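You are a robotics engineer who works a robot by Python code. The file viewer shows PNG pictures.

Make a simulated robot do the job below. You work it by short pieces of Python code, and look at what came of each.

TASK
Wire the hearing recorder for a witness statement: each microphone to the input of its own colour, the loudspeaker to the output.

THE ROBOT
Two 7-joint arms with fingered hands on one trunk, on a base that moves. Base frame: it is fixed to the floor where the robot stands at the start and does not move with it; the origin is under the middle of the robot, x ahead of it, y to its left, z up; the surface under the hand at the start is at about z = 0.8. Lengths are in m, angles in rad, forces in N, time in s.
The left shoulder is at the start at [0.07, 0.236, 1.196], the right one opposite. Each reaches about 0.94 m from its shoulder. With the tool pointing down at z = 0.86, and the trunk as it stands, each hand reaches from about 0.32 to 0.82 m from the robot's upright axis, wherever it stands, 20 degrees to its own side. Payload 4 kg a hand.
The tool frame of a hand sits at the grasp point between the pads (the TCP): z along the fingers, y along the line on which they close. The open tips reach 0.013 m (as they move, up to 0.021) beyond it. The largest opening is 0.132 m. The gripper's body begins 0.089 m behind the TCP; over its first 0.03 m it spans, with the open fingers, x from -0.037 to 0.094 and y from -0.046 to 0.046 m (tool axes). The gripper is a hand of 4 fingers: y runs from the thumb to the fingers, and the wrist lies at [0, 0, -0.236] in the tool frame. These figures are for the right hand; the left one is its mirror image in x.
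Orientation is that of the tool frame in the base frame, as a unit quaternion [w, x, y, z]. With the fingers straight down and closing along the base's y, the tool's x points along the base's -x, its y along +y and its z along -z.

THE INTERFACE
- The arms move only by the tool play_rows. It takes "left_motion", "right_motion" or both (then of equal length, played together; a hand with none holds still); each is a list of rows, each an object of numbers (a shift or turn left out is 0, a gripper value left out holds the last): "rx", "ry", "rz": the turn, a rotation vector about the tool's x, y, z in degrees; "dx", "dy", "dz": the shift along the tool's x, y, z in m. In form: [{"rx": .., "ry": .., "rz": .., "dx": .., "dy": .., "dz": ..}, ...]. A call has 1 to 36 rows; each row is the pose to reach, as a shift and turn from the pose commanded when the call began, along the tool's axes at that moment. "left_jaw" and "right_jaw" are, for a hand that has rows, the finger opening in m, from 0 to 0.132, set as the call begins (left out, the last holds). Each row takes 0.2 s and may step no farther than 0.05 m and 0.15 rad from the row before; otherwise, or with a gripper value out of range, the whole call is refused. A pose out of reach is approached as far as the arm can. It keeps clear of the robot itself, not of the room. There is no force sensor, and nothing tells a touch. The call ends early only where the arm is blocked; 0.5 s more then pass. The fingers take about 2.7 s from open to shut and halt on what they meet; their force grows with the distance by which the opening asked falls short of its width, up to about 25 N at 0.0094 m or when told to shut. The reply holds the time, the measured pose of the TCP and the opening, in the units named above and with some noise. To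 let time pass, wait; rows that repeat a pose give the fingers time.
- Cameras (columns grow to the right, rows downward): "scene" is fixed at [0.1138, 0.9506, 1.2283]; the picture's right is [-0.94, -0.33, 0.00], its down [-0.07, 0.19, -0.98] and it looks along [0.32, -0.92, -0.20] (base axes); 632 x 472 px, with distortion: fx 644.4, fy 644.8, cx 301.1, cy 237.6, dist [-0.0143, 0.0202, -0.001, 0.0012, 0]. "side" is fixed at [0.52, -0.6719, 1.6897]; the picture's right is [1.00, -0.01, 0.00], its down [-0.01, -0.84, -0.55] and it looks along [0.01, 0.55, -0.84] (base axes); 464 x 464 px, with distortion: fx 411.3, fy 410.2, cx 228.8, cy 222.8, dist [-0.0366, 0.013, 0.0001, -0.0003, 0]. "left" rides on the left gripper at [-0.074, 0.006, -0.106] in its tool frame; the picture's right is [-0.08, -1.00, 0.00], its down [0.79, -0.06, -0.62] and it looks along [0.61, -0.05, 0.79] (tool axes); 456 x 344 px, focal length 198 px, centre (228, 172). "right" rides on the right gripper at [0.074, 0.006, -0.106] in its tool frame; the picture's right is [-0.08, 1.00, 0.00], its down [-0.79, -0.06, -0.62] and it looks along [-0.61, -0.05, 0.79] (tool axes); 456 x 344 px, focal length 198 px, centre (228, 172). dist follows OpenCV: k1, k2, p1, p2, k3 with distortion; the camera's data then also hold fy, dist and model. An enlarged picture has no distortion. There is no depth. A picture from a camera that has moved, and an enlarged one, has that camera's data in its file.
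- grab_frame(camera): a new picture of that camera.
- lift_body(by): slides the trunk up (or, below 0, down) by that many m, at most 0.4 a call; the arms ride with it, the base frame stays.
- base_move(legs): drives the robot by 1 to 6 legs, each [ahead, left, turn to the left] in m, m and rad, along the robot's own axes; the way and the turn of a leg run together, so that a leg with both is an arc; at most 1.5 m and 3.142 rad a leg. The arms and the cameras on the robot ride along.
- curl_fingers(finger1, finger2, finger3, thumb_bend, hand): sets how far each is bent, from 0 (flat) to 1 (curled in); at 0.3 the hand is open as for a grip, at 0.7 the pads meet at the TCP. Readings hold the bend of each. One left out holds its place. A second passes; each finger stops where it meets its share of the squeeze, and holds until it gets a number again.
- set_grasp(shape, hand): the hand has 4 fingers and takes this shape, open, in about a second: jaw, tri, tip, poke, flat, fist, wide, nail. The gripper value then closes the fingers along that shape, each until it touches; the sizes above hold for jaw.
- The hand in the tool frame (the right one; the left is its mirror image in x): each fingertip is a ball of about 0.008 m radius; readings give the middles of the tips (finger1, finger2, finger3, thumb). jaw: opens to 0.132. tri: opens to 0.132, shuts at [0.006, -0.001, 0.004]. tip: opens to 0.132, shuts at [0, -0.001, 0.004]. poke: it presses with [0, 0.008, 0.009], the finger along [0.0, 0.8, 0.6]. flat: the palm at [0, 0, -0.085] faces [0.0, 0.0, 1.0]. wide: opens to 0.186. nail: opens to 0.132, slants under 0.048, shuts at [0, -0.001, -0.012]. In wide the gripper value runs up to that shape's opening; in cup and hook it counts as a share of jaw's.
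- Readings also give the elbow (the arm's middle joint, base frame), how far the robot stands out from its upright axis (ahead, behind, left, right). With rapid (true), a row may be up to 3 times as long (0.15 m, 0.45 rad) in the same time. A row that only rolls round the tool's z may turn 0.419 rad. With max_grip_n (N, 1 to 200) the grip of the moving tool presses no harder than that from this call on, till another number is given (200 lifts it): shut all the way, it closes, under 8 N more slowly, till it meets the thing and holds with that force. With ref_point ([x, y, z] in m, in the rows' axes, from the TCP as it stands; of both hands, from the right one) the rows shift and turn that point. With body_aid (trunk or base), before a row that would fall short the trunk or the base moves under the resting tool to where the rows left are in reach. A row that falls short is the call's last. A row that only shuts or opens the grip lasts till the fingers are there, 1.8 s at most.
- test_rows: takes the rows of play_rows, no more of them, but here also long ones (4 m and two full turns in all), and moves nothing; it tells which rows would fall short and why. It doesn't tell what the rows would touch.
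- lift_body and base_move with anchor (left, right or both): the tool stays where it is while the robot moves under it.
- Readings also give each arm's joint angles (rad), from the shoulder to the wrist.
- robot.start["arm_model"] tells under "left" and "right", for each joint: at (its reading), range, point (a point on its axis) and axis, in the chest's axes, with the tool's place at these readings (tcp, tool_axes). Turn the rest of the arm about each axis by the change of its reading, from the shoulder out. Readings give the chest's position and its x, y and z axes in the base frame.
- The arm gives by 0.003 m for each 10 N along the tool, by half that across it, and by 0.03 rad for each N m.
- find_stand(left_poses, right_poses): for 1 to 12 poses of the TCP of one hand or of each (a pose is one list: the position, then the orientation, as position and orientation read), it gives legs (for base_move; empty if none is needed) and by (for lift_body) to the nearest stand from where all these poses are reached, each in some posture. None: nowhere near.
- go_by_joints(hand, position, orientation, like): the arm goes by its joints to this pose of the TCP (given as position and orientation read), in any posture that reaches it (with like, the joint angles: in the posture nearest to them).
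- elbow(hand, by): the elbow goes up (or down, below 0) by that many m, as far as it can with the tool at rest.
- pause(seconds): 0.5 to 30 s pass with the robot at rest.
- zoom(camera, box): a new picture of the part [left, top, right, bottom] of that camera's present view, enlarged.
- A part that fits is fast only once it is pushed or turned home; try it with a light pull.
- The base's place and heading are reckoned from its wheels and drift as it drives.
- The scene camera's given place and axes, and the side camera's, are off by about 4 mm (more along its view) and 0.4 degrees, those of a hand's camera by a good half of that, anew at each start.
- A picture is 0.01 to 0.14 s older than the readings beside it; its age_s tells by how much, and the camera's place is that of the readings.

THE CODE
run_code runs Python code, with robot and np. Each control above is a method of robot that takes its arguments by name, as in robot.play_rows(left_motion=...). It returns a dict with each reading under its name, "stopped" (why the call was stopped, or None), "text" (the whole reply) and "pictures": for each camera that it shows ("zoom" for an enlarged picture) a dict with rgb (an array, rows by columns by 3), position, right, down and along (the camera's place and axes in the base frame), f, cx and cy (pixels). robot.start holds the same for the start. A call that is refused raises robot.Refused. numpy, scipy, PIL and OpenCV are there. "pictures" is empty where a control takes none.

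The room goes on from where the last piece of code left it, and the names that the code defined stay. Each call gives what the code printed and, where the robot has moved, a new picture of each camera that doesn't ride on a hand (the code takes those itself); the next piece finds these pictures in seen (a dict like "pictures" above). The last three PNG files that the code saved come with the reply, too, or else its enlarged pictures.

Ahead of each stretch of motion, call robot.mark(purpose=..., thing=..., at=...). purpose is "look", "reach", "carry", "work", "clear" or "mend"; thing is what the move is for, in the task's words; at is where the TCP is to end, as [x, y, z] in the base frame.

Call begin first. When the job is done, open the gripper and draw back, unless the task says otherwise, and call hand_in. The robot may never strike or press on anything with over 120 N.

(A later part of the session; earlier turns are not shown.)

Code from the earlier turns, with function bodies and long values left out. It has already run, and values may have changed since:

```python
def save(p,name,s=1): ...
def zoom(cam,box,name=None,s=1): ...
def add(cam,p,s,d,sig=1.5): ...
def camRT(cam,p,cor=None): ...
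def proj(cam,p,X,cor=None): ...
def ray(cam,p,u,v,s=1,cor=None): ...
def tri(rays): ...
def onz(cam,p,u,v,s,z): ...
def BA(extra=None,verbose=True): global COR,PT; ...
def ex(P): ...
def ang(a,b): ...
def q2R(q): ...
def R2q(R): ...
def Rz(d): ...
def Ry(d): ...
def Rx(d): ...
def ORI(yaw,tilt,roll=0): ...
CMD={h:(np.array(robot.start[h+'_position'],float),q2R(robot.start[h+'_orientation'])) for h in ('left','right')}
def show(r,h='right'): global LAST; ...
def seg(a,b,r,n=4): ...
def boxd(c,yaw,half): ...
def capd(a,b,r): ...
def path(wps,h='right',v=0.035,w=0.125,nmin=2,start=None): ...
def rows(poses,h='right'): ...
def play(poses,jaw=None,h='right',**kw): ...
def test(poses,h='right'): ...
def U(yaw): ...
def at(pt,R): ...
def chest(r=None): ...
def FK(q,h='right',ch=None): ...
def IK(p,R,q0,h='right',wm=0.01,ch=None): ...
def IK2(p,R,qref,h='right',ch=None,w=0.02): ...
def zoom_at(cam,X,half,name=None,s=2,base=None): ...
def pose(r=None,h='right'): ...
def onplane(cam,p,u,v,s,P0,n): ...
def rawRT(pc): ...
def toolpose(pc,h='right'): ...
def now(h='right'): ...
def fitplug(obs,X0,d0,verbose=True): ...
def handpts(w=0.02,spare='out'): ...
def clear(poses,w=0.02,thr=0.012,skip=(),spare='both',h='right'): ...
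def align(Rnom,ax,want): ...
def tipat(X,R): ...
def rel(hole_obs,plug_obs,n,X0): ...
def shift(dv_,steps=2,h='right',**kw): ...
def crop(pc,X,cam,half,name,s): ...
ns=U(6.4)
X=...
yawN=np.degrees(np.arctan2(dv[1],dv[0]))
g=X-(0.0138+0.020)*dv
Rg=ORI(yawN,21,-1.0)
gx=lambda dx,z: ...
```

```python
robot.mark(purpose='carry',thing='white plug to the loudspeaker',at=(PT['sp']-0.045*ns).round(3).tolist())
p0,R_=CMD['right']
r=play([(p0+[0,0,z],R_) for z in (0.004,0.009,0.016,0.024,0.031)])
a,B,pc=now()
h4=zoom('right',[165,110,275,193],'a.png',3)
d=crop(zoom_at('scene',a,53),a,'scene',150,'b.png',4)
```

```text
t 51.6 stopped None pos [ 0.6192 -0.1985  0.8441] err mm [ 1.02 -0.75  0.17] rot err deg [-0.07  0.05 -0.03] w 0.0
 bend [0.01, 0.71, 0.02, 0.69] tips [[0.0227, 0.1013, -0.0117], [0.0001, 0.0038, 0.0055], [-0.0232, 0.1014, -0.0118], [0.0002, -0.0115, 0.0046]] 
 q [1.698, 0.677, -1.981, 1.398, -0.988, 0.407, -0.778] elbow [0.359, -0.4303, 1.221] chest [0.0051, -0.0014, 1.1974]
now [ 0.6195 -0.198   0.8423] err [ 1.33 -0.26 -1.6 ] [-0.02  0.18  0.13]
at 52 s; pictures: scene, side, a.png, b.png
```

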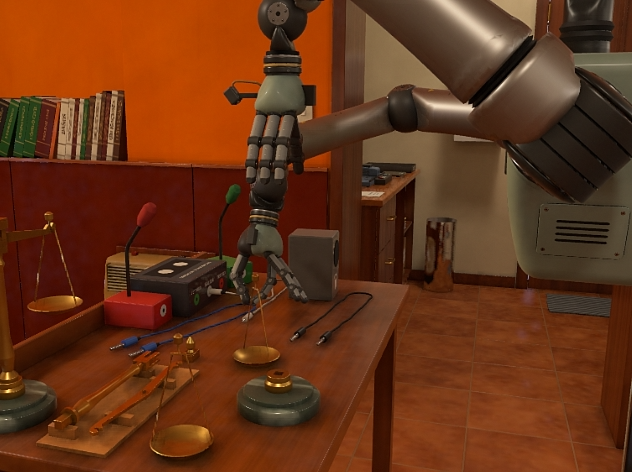

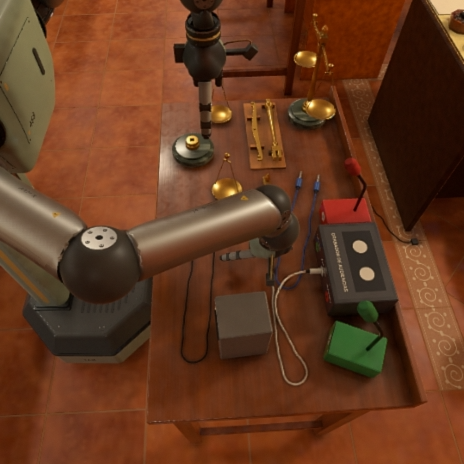

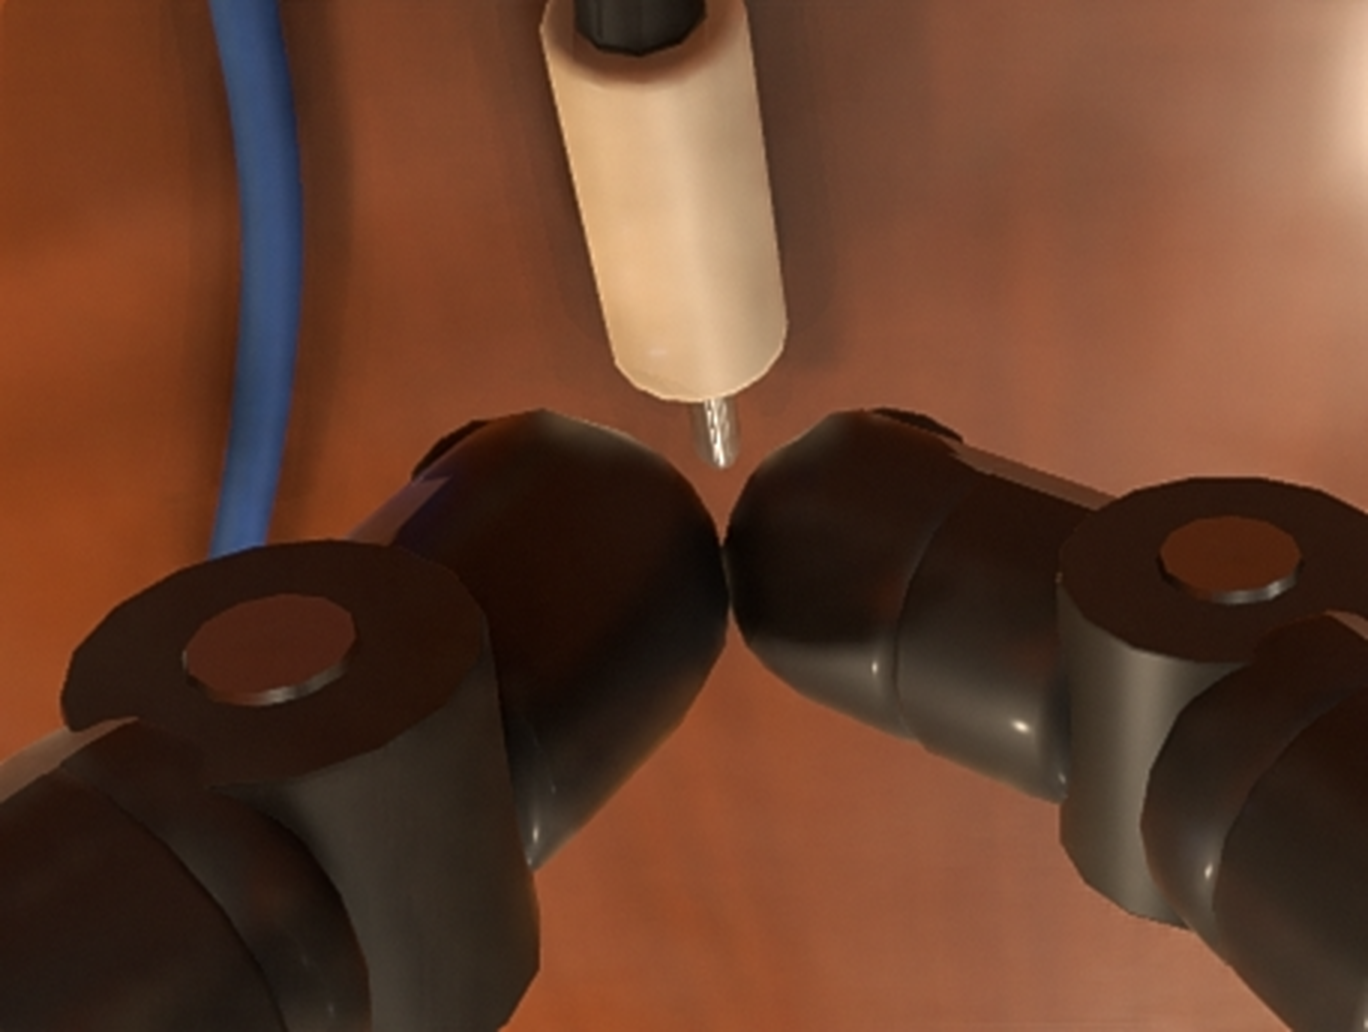

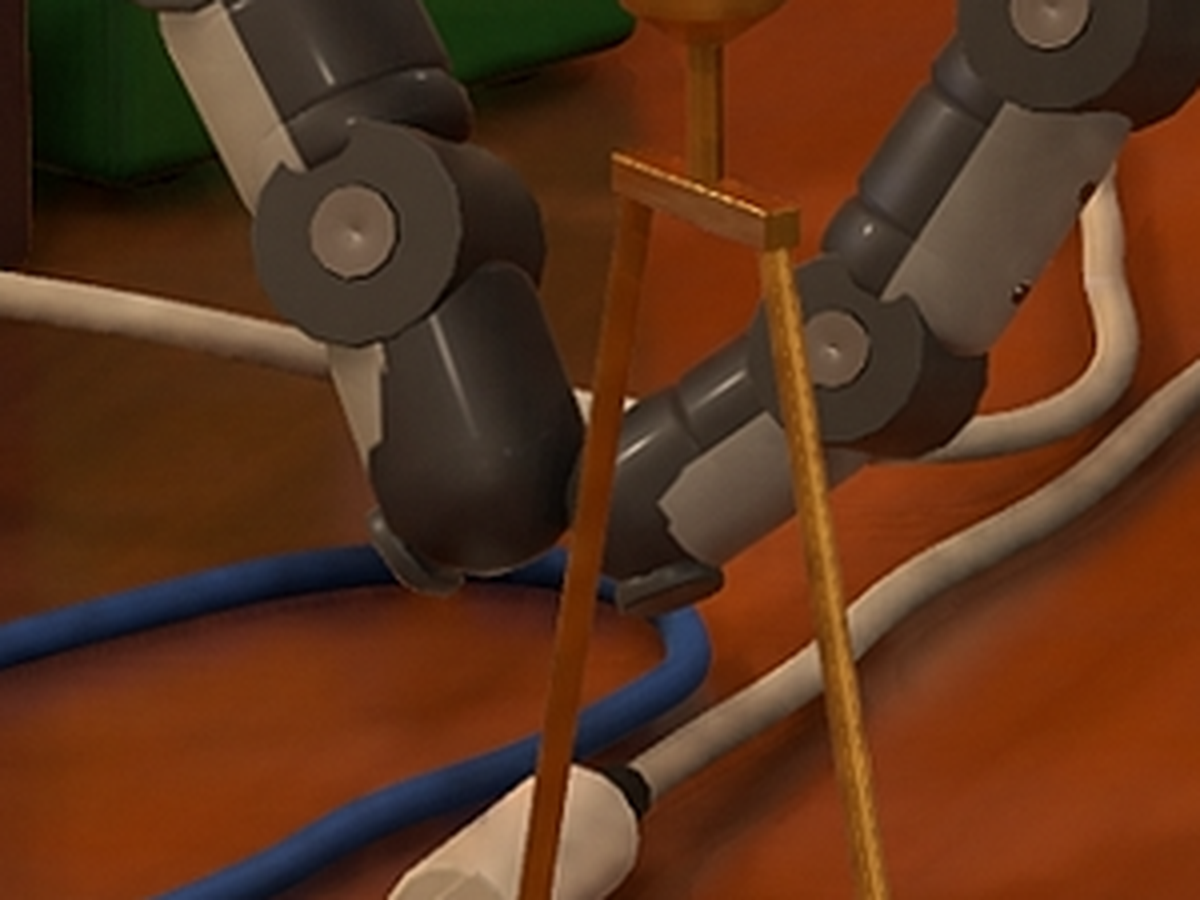

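```python
robot.mark(purpose='mend',thing='second plug of the white lead',at=[0.624,-0.193,0.80])
r=robot.set_grasp(shape='nail',hand='right'); show(r)
p0,R_=CMD['right']
r=play([(p0,R_)],jaw=0.022,max_grip_n=25)
a,B,pc=now()
h4=robot.grab_frame(camera='right')['pictures']['right']; save(h4,'a.png',3)
d=zoom_at('scene',a+[-0.02,0,0.02],53,'b.png',2)
```

```text
t 52.5 stopped None pos [ 0.6192 -0.1985  0.8438] err mm [ 1.02 -0.75 -0.13] rot err deg [-0.07  0.05 -0.03] w 0.1319
 bend [0.01, 0.32, 0.02, 0.31] tips [[0.0227, 0.1013, -0.0117], [-0.0003, 0.071, 0.0073], [-0.0232, 0.1014, -0.0118], [-0.0007, -0.0699, 0.0058]] 
 q [1.698, 0.677, -1.981, 1.398, -0.988, 0.407, -0.778] elbow [0.359, -0.4303, 1.221] chest [0.0052, -0.0014, 1.1974]
t 55.4 stopped None pos [ 0.6192 -0.1985  0.8438] err mm [ 1.02 -0.75 -0.13] rot err deg [-0.07  0.05 -0.03] w 0.0219
 bend [0.02, 0.7, 0.01, 0.51] tips [[0.0227, 0.1013, -0.0117], [0.0004, 0.0167, -0.0115], [-0.0232, 0.1014, -0.0118], [0.0001, -0.022, -0.0131]] 
 q [1.698, 0.677, -1.981, 1.398, -0.988, 0.407, -0.778] elbow [0.359, -0.4303, 1.221] chest [0.0052, -0.0014, 1.1974]
now [ 0.6194 -0.198   0.8421] err [ 1.27 -0.28 -1.83] [-0.04  0.21  0.14]
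at 55 s; pictures: scene, side, a.png, b.png
```

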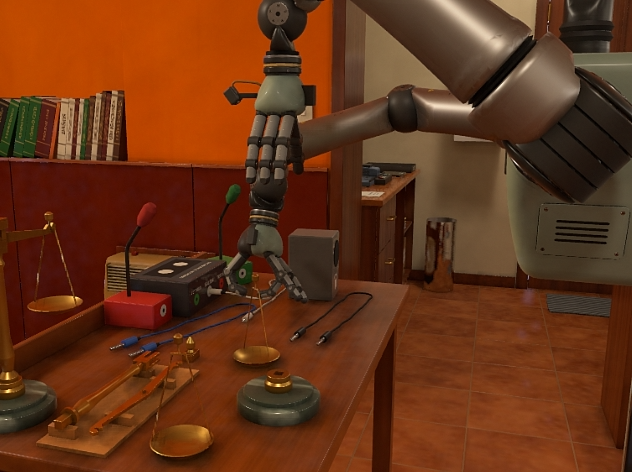

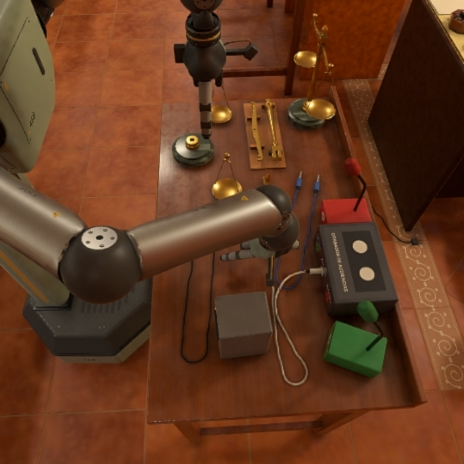

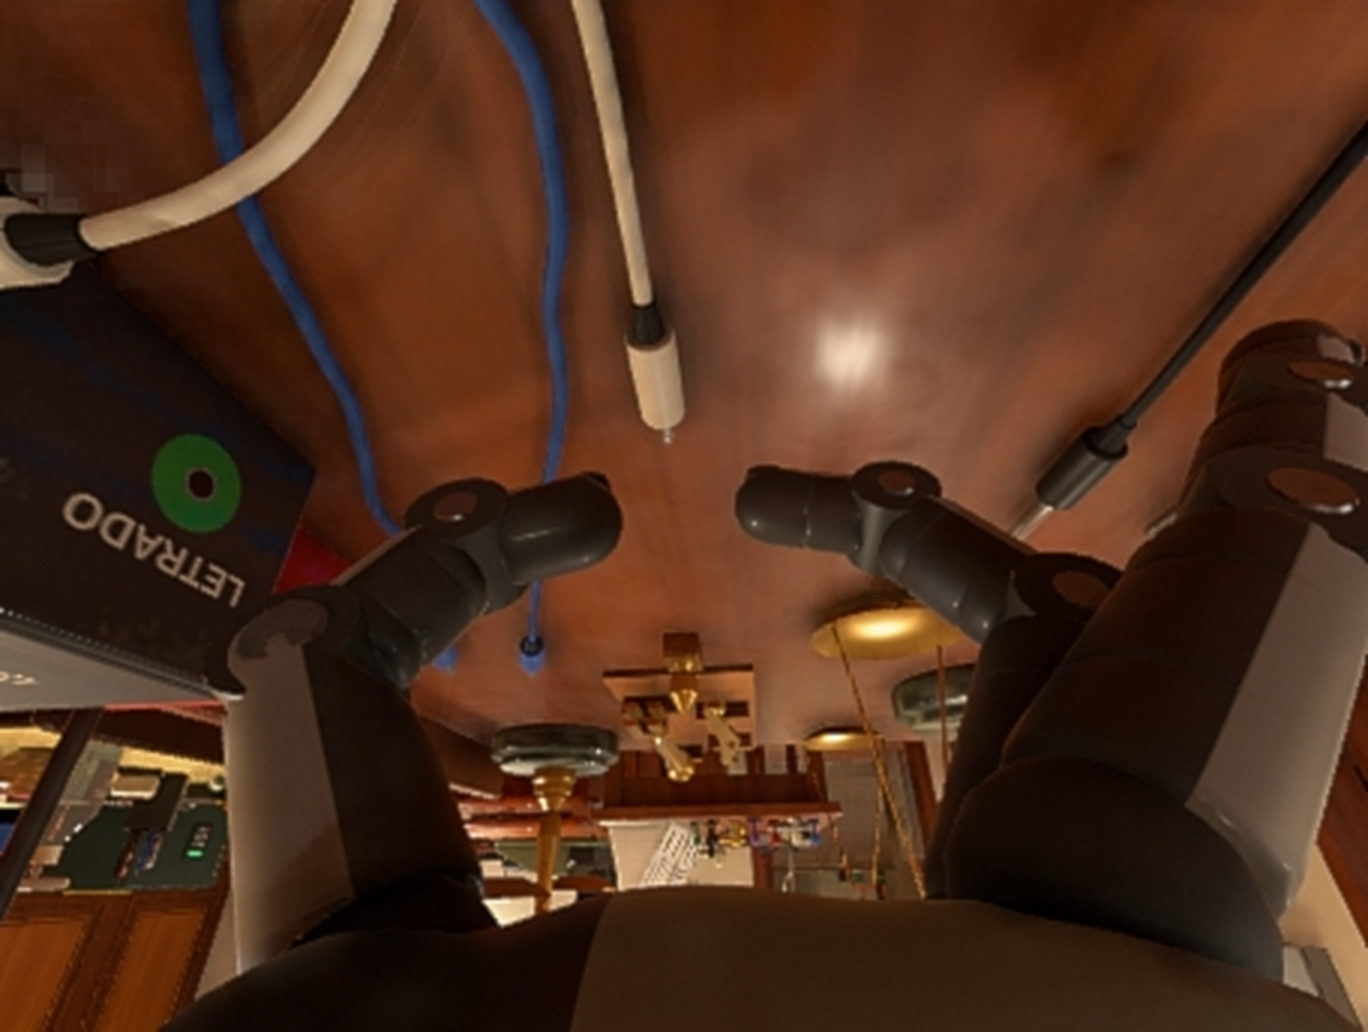

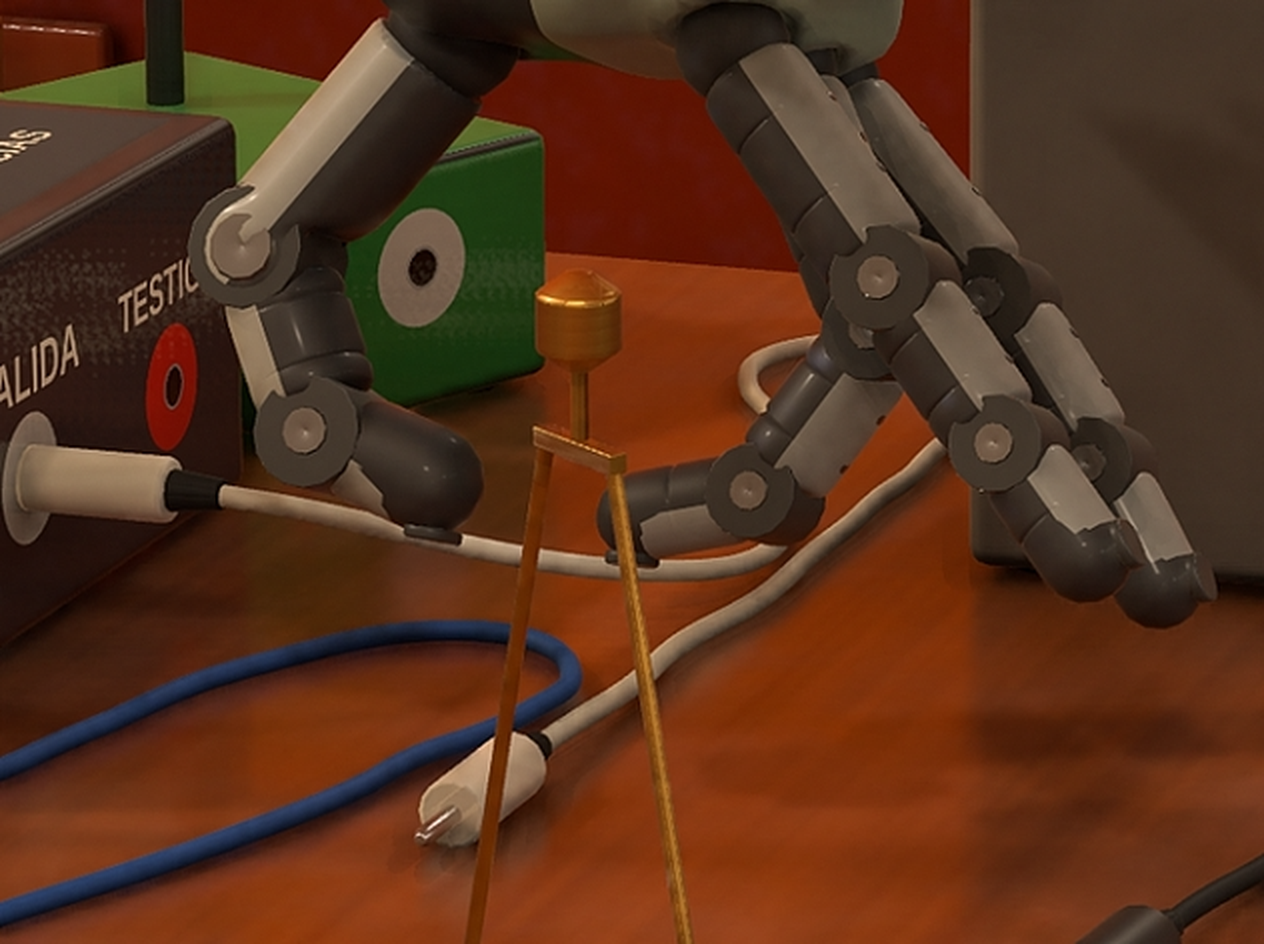

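```python
p,R=pose()
for nm,(u,v),xo in [('th knuckle',(239,245),-.012),('th dip',(304,432),-.011),('th ball',(432,480),0),('th nail edge',(461,541),-.002),('f2 ball',(640,515),0),('f2 nail edge',(606,560),-.002),('f2 dip',(747,490),-.01),('f2 pip',(860,335),-.011)]:
    Xq=onplane('scene',d,u,v,2,p+R[:,0]*xo,R[:,0]); print(nm,R.T@(Xq-p))
h5=zoom('right',[170,70,280,153],'a.png',3)
_old=handpts
SHAPE='nail'
def handpts(w=0.02,spare='out'):
    S=_old(w,spare)
    if SHAPE=='nail':
        S['f2']=seg([0,w/2+.0057,-.0115],[0,w/2+.027,-.016],.0085,3)+seg([0,w/2+.027,-.016],[0,w/4+.048,-.046],.0105,3)+seg([0,w/4+.048,-.046],[0,.03,-.085],.011)
        S['th']=seg([0,-w/2-.011,-.0131],[0,-w/2-.03,-.021],.0097,3)+seg([0,-w/2-.03,-.021],[0,-w*.3-.049,-.051],.011,3)+seg([0,-w*.3-.049,-.051],[0,-.028,-.085],.0115)
    return S
PIN=np.array([0,-0.002,-0.0123])
for th,ph in ((12,30),(15,20),(15,25),(15,30),(15,35),(18,25),(18,30)):
    Rs=ORI(6.4,th,ph); print(th,ph,clear([at(PT['sp']-0.027*ns-0.004*Rs@np.array([0,0,1]),Rs)],0.008,0.012))
for th,ph in ((25,20),(28,20),(28,10),(32,15),(35,15)):
    Rs=ORI(6.4,th,ph); print('home',th,ph,clear([at(PT['sp']-0.019*ns,Rs)],0.008,0.012))
```

```text
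th knuckle [-0.012  -0.0571 -0.0478]
th dip [-0.011  -0.0403 -0.0175]
th ball [ 0.     -0.0203 -0.0125]
th nail edge [-0.002  -0.0126 -0.0028]
f2 ball [ 0.      0.0182 -0.0109]
f2 nail edge [-0.002   0.0141 -0.0026]
f2 dip [-0.01    0.0405 -0.0168]
f2 pip [-0.011   0.0569 -0.0446]
12 30 {('f3', 'spk'): (-0.002, 0), ('f3', 'disc'): (-0.0013, 0), ('palm', 'spk'): (0.0074, 0), ('palm', 'disc'): (0.0056, 0), ('box', 'spk'): (-0.0047, 0), ('box', 'disc'): (0.0059, 0)}
15 20 {('f3', 'spk'): (0.003, 0), ('f3', 'disc'): (0.0041, 0), ('palm', 'disc'): (0.0113, 0), ('box', 'spk'): (-0.0076, 0), ('box', 'disc'): (-0.0048, 0)}
15 25 {('f3', 'spk'): (0.0011, 0), ('f3', 'disc'): (0.0023, 0), ('palm', 'disc'): (0.0111, 0), ('box', 'spk'): (-0.0076, 0), ('box', 'disc'): (-0.0016, 0)}
15 30 {('f3', 'spk'): (-0.0005, 0), ('f3', 'disc'): (0.0011, 0), ('palm', 'disc'): (0.0109, 0), ('box', 'spk'): (-0.0032, 0), ('box', 'disc'): (0.0066, 0)}
15 35 {('f3', 'spk'): (-0.0005, 0), ('f3', 'disc'): (0.0011, 0), ('palm', 'disc'): (0.0115, 0), ('box', 'spk'): (0.0047, 0)}
18 25 {('f3', 'spk'): (0.0024, 0), ('f3', 'disc'): (0.0045, 0), ('box', 'spk'): (-0.0018, 0), ('box', 'disc'): (0.0014, 0)}
18 30 {('f3', 'spk'): (0.0012, 0), ('f3', 'disc'): (0.0035, 0), ('box', 'spk'): (0.0009, 0), ('box', 'disc'): (0.0085, 0)}
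home 25 20 {('f2', 'spk'): (0.009, 0), ('th', 'spk'): (0.0086, 0), ('f3', 'spk'): (0.0016, 0), ('f3', 'disc'): (0.0046, 0), ('box', 'spk'): (0.0021, 0), ('box', 'disc'): (0.0011, 0)}
home 28 20 {('f2', 'spk'): (0.0091, 0), ('th', 'spk'): (0.0086, 0), ('f3', 'spk'): (0.0028, 0), ('f3', 'disc'): (0.0067, 0), ('box', 'spk'): (0.0077, 0), ('box', 'disc'): (0.0065, 0)}
home 28 10 {('f2', 'spk'): (0.0091, 0), ('th', 'spk'): (0.0086, 0), ('f3', 'spk'): (0.0064, 0), ('f3', 'disc'): (0.0103, 0), ('box', 'spk'): (0.0077, 0), ('box', 'disc'): (0.0071, 0)}
home 32 15 {('f2', 'spk'): (0.009, 0), ('th', 'spk'): (0.0087, 0), ('f3', 'spk'): (0.0074, 0), ('f3', 'disc'): (0.0118, 0)}
home 35 15 {('f2', 'spk'): (0.009, 0), ('th', 'spk'): (0.0087, 0), ('f3', 'spk'): (0.0084, 0)}
at 55 s; pictures: a.png
```

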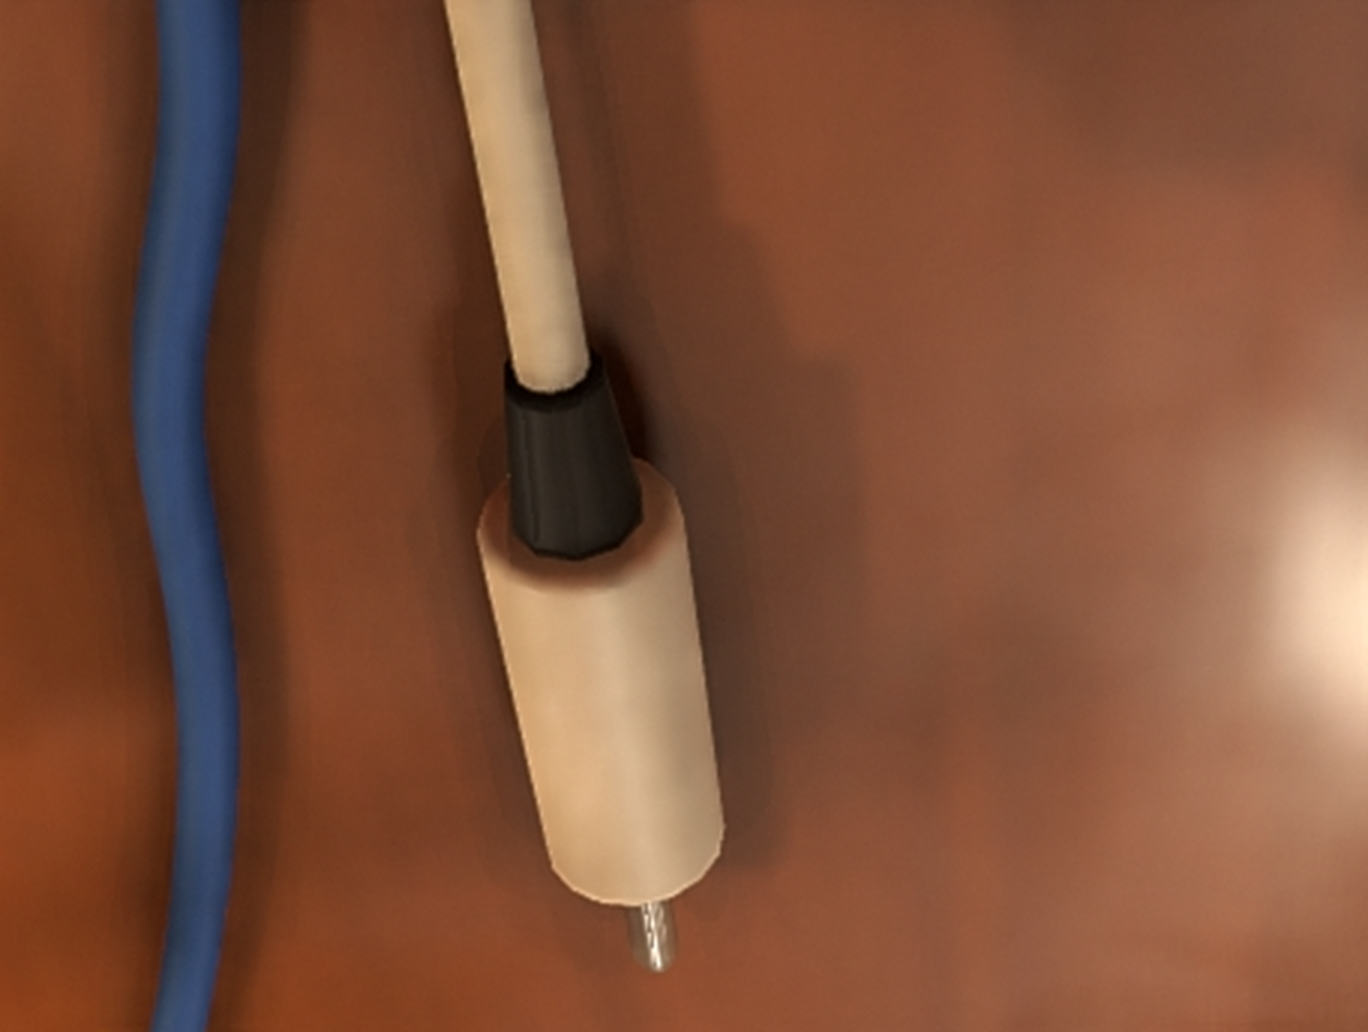

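```python
X,dv=fitplug([('right',h5,3,0.0005,656,960,4),('right',h5,3,0.0418,581,523,4),('right',h5,3,0.052,552,373,4),('scene',d,2,0,420,840,2),('scene',d,2,0.0138,453,816,3)],X,U(92))
yawN=np.degrees(np.arctan2(dv[1],dv[0]))
g=X-(0.0138+0.020)*dv; g[2]=0.8090; g[0]-=0.0025
Rg=ORI(yawN,20,3.4)
r=play(path([at(g+[0,0,0.02],Rg),at(g,Rg)],v=0.010))
a,B,pc=now()
h4=zoom('right',[175,120,285,203],'a.png',3)
d=zoom_at('scene',g+[-0.03,0,0.02],53,'b.png',2)
```

```text
tip [ 0.6253 -0.1648  0.8054] yaw,pitch [91.26 -0.67] res [ 0.7 -0.1 -0.4 -0.8  0.3  0.5 -0.5  0.1 -0.6 -0.8]
t 57.1 stopped None pos [ 0.6216 -0.1948  0.7985] err mm [ 0.79 -0.35  0.92] rot err deg [ 0.34 -0.09  0.06] w 0.0224
 bend [0.02, 0.69, 0.01, 0.52] tips [[0.0227, 0.1013, -0.0117], [-0.0007, 0.019, -0.0105], [-0.0235, 0.1012, -0.0118], [-0.0007, -0.021, -0.013]] 
 q [1.618, 0.565, -2.023, 1.218, -0.986, 0.489, -0.841] elbow [0.3806, -0.398, 1.2003] chest [0.0047, -0.0011, 1.1975]
now [ 0.623  -0.195   0.7981] err [ 2.17 -0.54  0.52] [0.31 0.04 0.13]
at 57 s; pictures: scene, side, a.png, b.png
```

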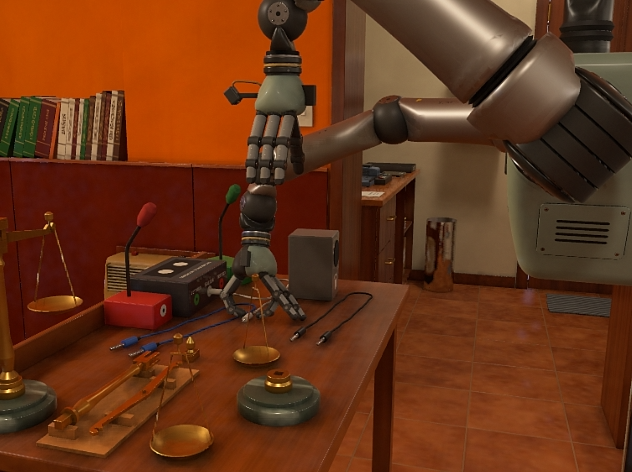

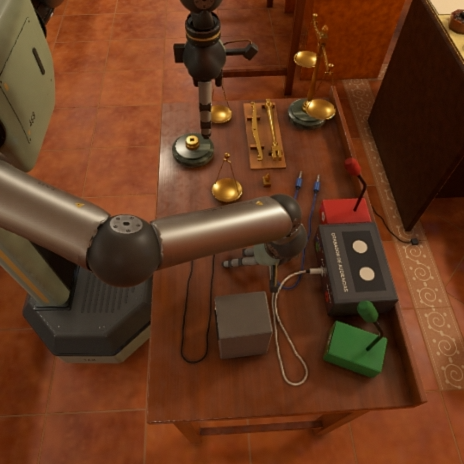

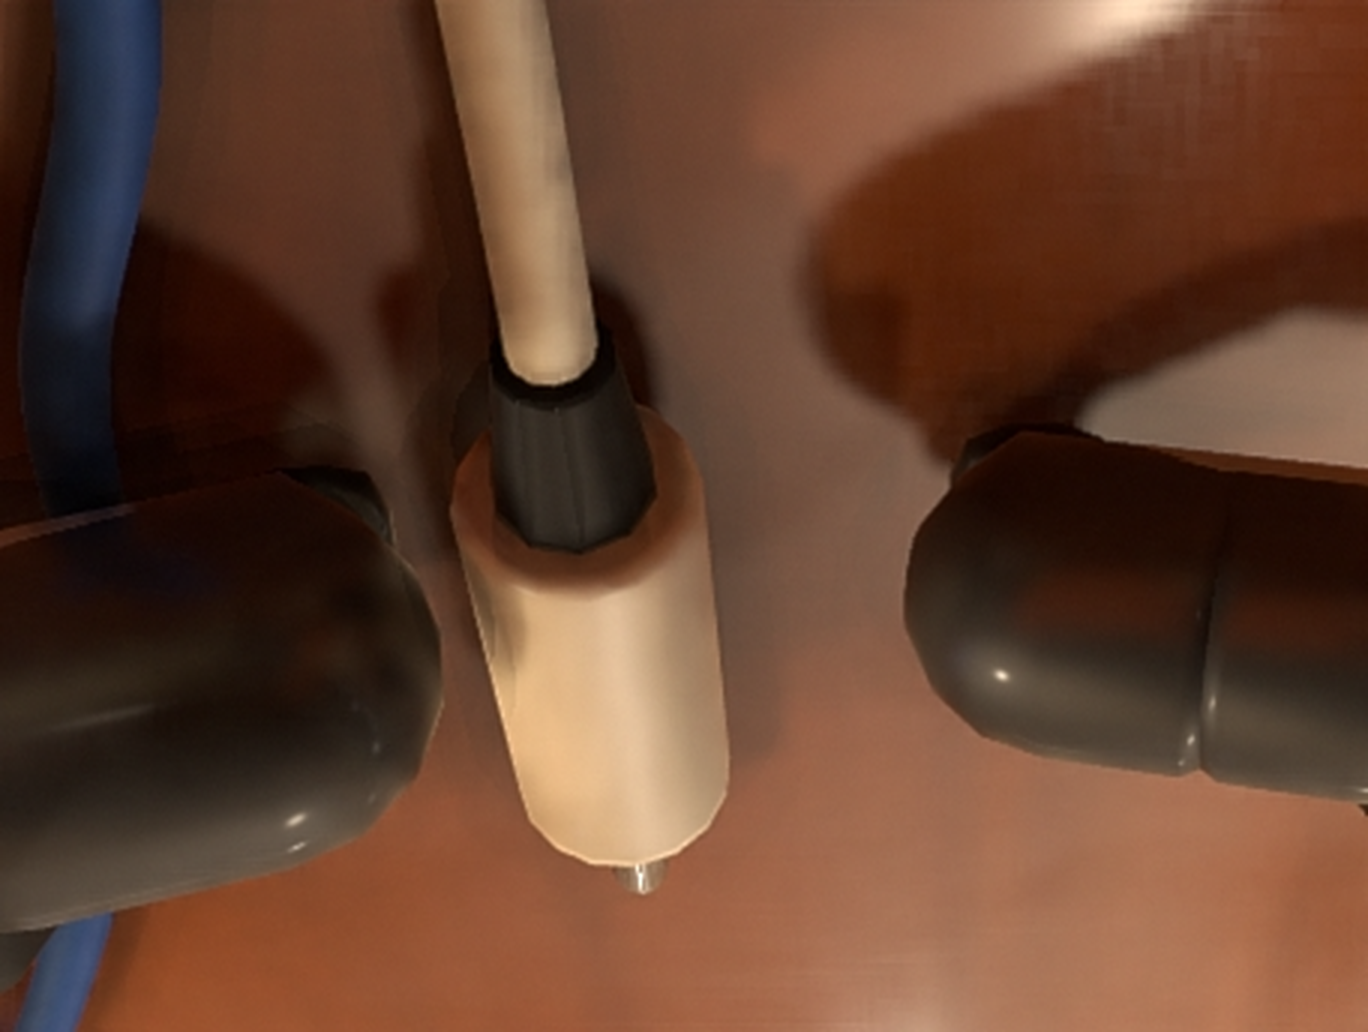

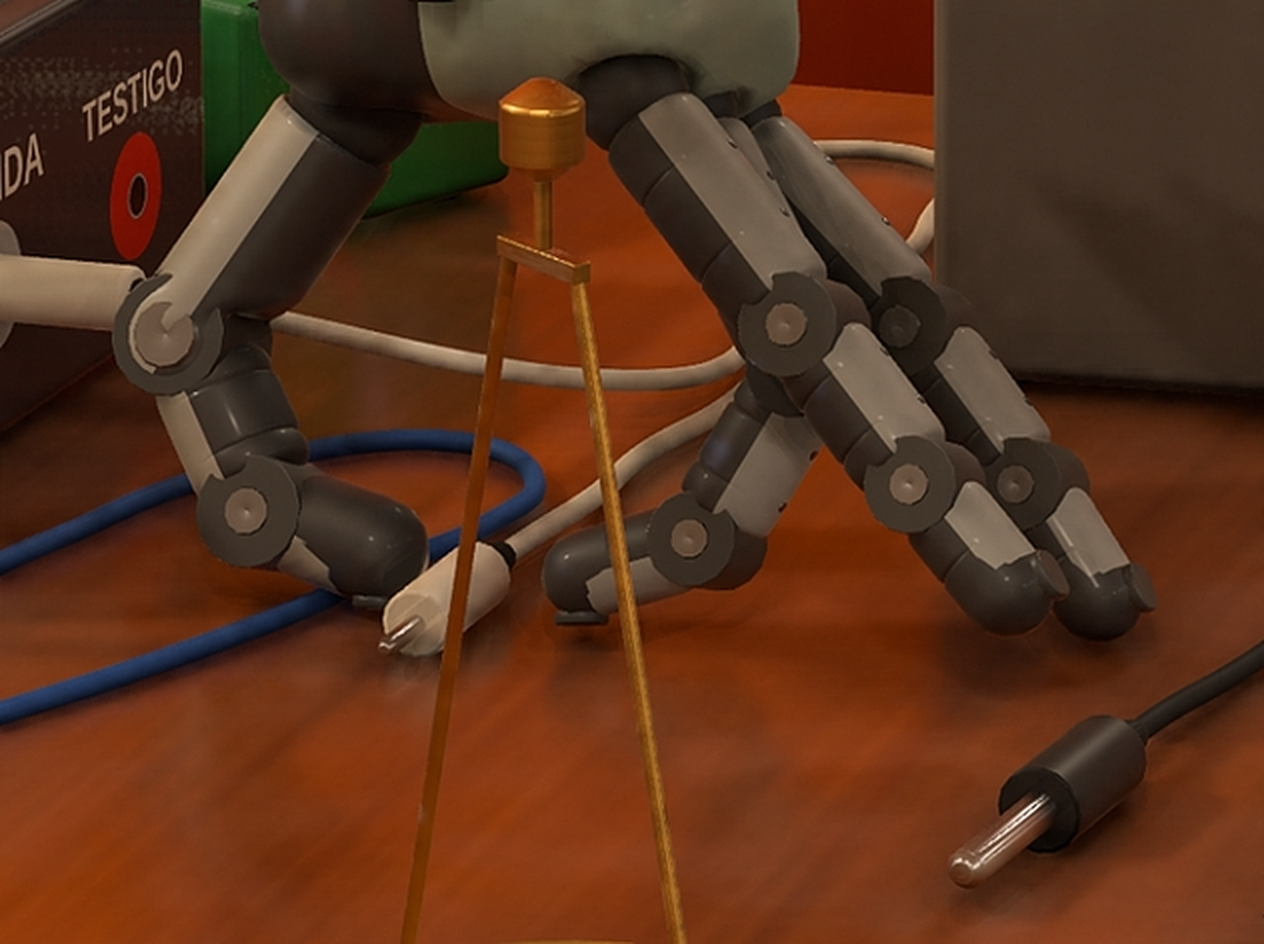

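```python
p0,R_=CMD['right']
r=play([(p0+[0.0005,0,-0.0012],R_)]*6,jaw=0.0,max_grip_n=12)
a,B,pc=now()
h4=zoom('right',[175,120,285,203],'a.png',3)
d=crop(zoom_at('scene',g,53),g,'scene',150,'b.png',4)
```

```text
t 58.8 stopped None pos [ 0.6228 -0.1948  0.7998] err mm [ 1.49 -0.35  3.42] rot err deg [0.16 0.08 0.01] w 0.0043
 bend [0.04, 0.75, 0.14, 0.9] tips [[0.0216, 0.0994, -0.0104], [0.0, 0.0072, -0.0113], [-0.023, 0.089, -0.001], [-0.0004, -0.0153, -0.0124]] 
 q [1.618, 0.555, -2.025, 1.203, -0.99, 0.497, -0.843] elbow [0.3792, -0.395, 1.1968] chest [0.0046, -0.0009, 1.1975]
now [ 0.6244 -0.1938  0.7987] err [3.07 0.62 2.33] [0.2  0.27 0.18]
at 59 s; pictures: scene, side, a.png, b.png
```

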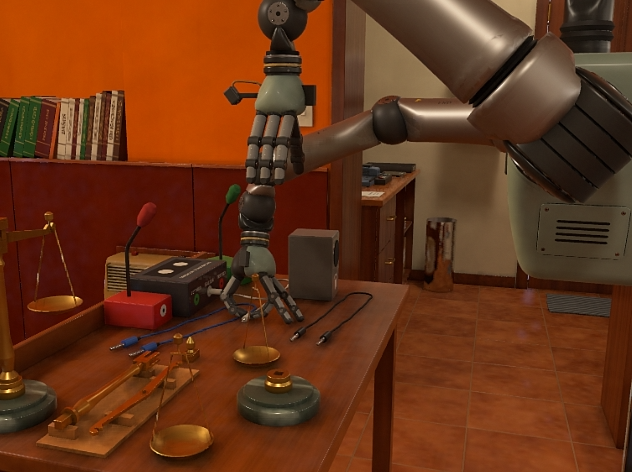

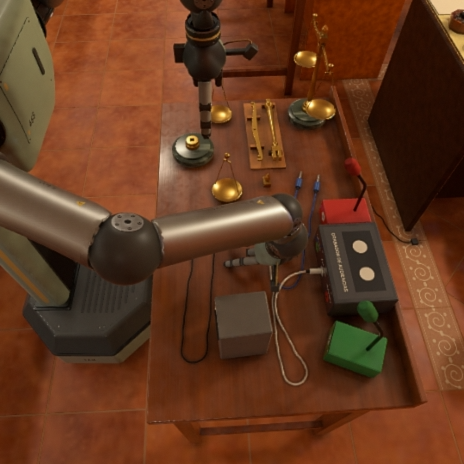

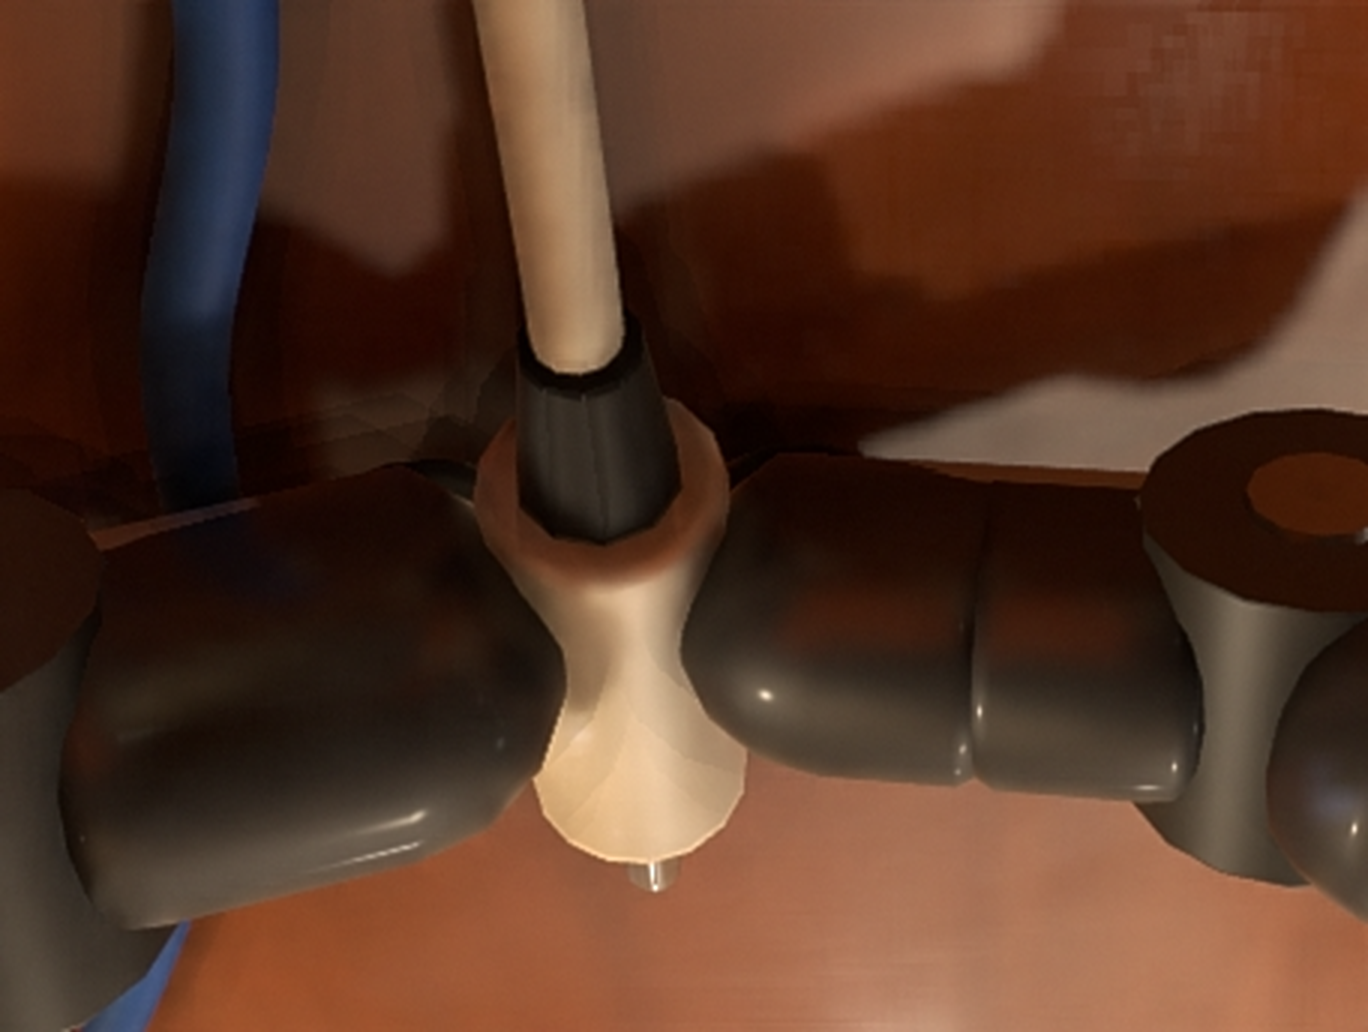

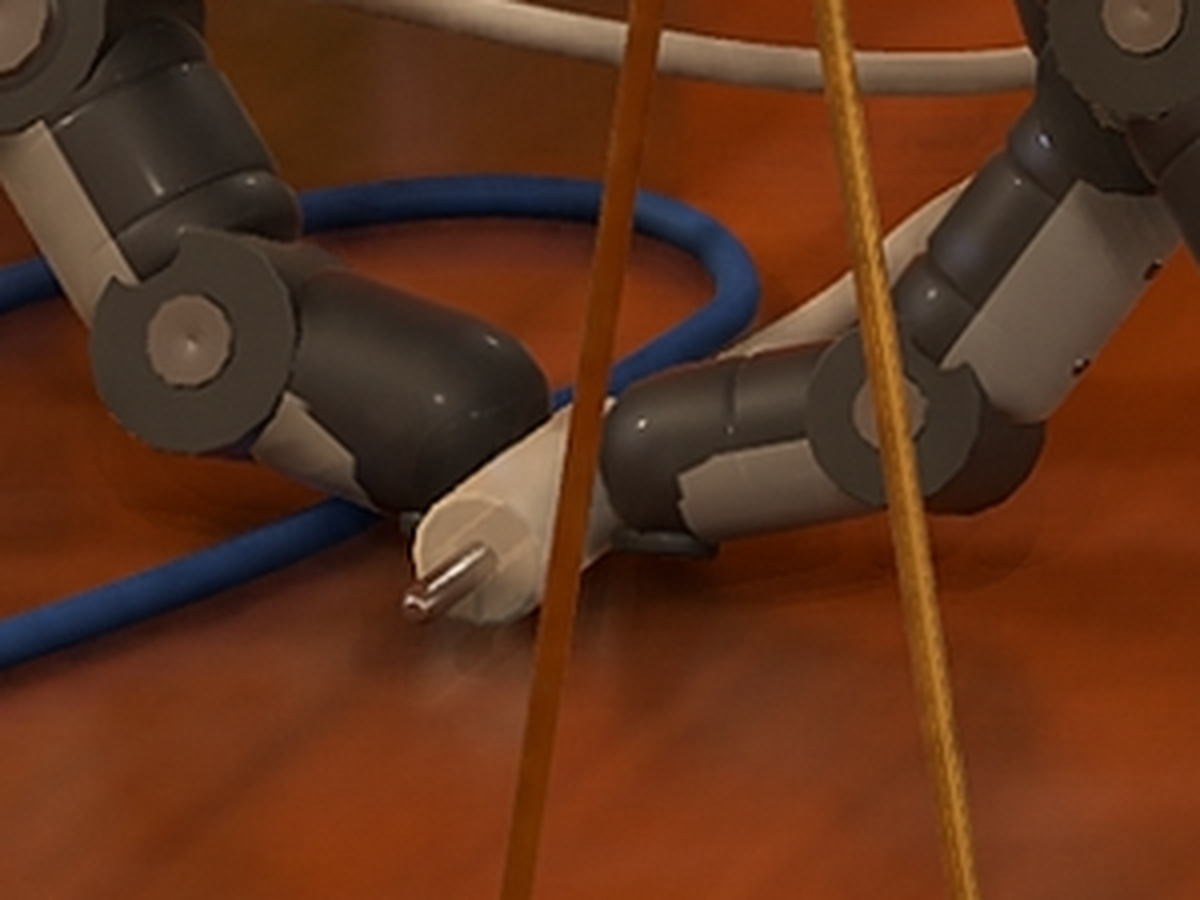

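```python
robot.mark(purpose='carry',thing='white plug to the loudspeaker',at=(PT['sp']-0.045*ns).round(3).tolist())
p0,R_=CMD['right']
r=play([(p0+[0,0,z],R_) for z in (0.005,0.012,0.020,0.028,0.036,0.042)])
a,B,pc=now()
h4=zoom('right',[175,120,285,203],'a.png',3)
d=crop(zoom_at('scene',a+[0,0,0.01],53),a+[0,0,0.01],'scene',150,'b.png',4)
```

```text
t 60.5 stopped None pos [ 0.622  -0.1947  0.8384] err mm [ 0.69 -0.25  0.02] rot err deg [0.16 0.08 0.01] w 0.0035
 bend [0.15, 0.74, 0.15, 0.89] tips [[0.0228, 0.0891, -0.0023], [0.0007, 0.0081, -0.0106], [-0.023, 0.0877, -0.001], [-0.0001, -0.0153, -0.0121]] 
 q [1.681, 0.585, -2.004, 1.258, -1.045, 0.506, -0.827] elbow [0.3764, -0.4053, 1.2219] chest [0.0056, -0.0012, 1.1994]
now [ 0.623  -0.194   0.8389] err [1.72 0.42 0.56] [0.28 0.17 0.12]
at 60 s; pictures: scene, side, a.png, b.png
```

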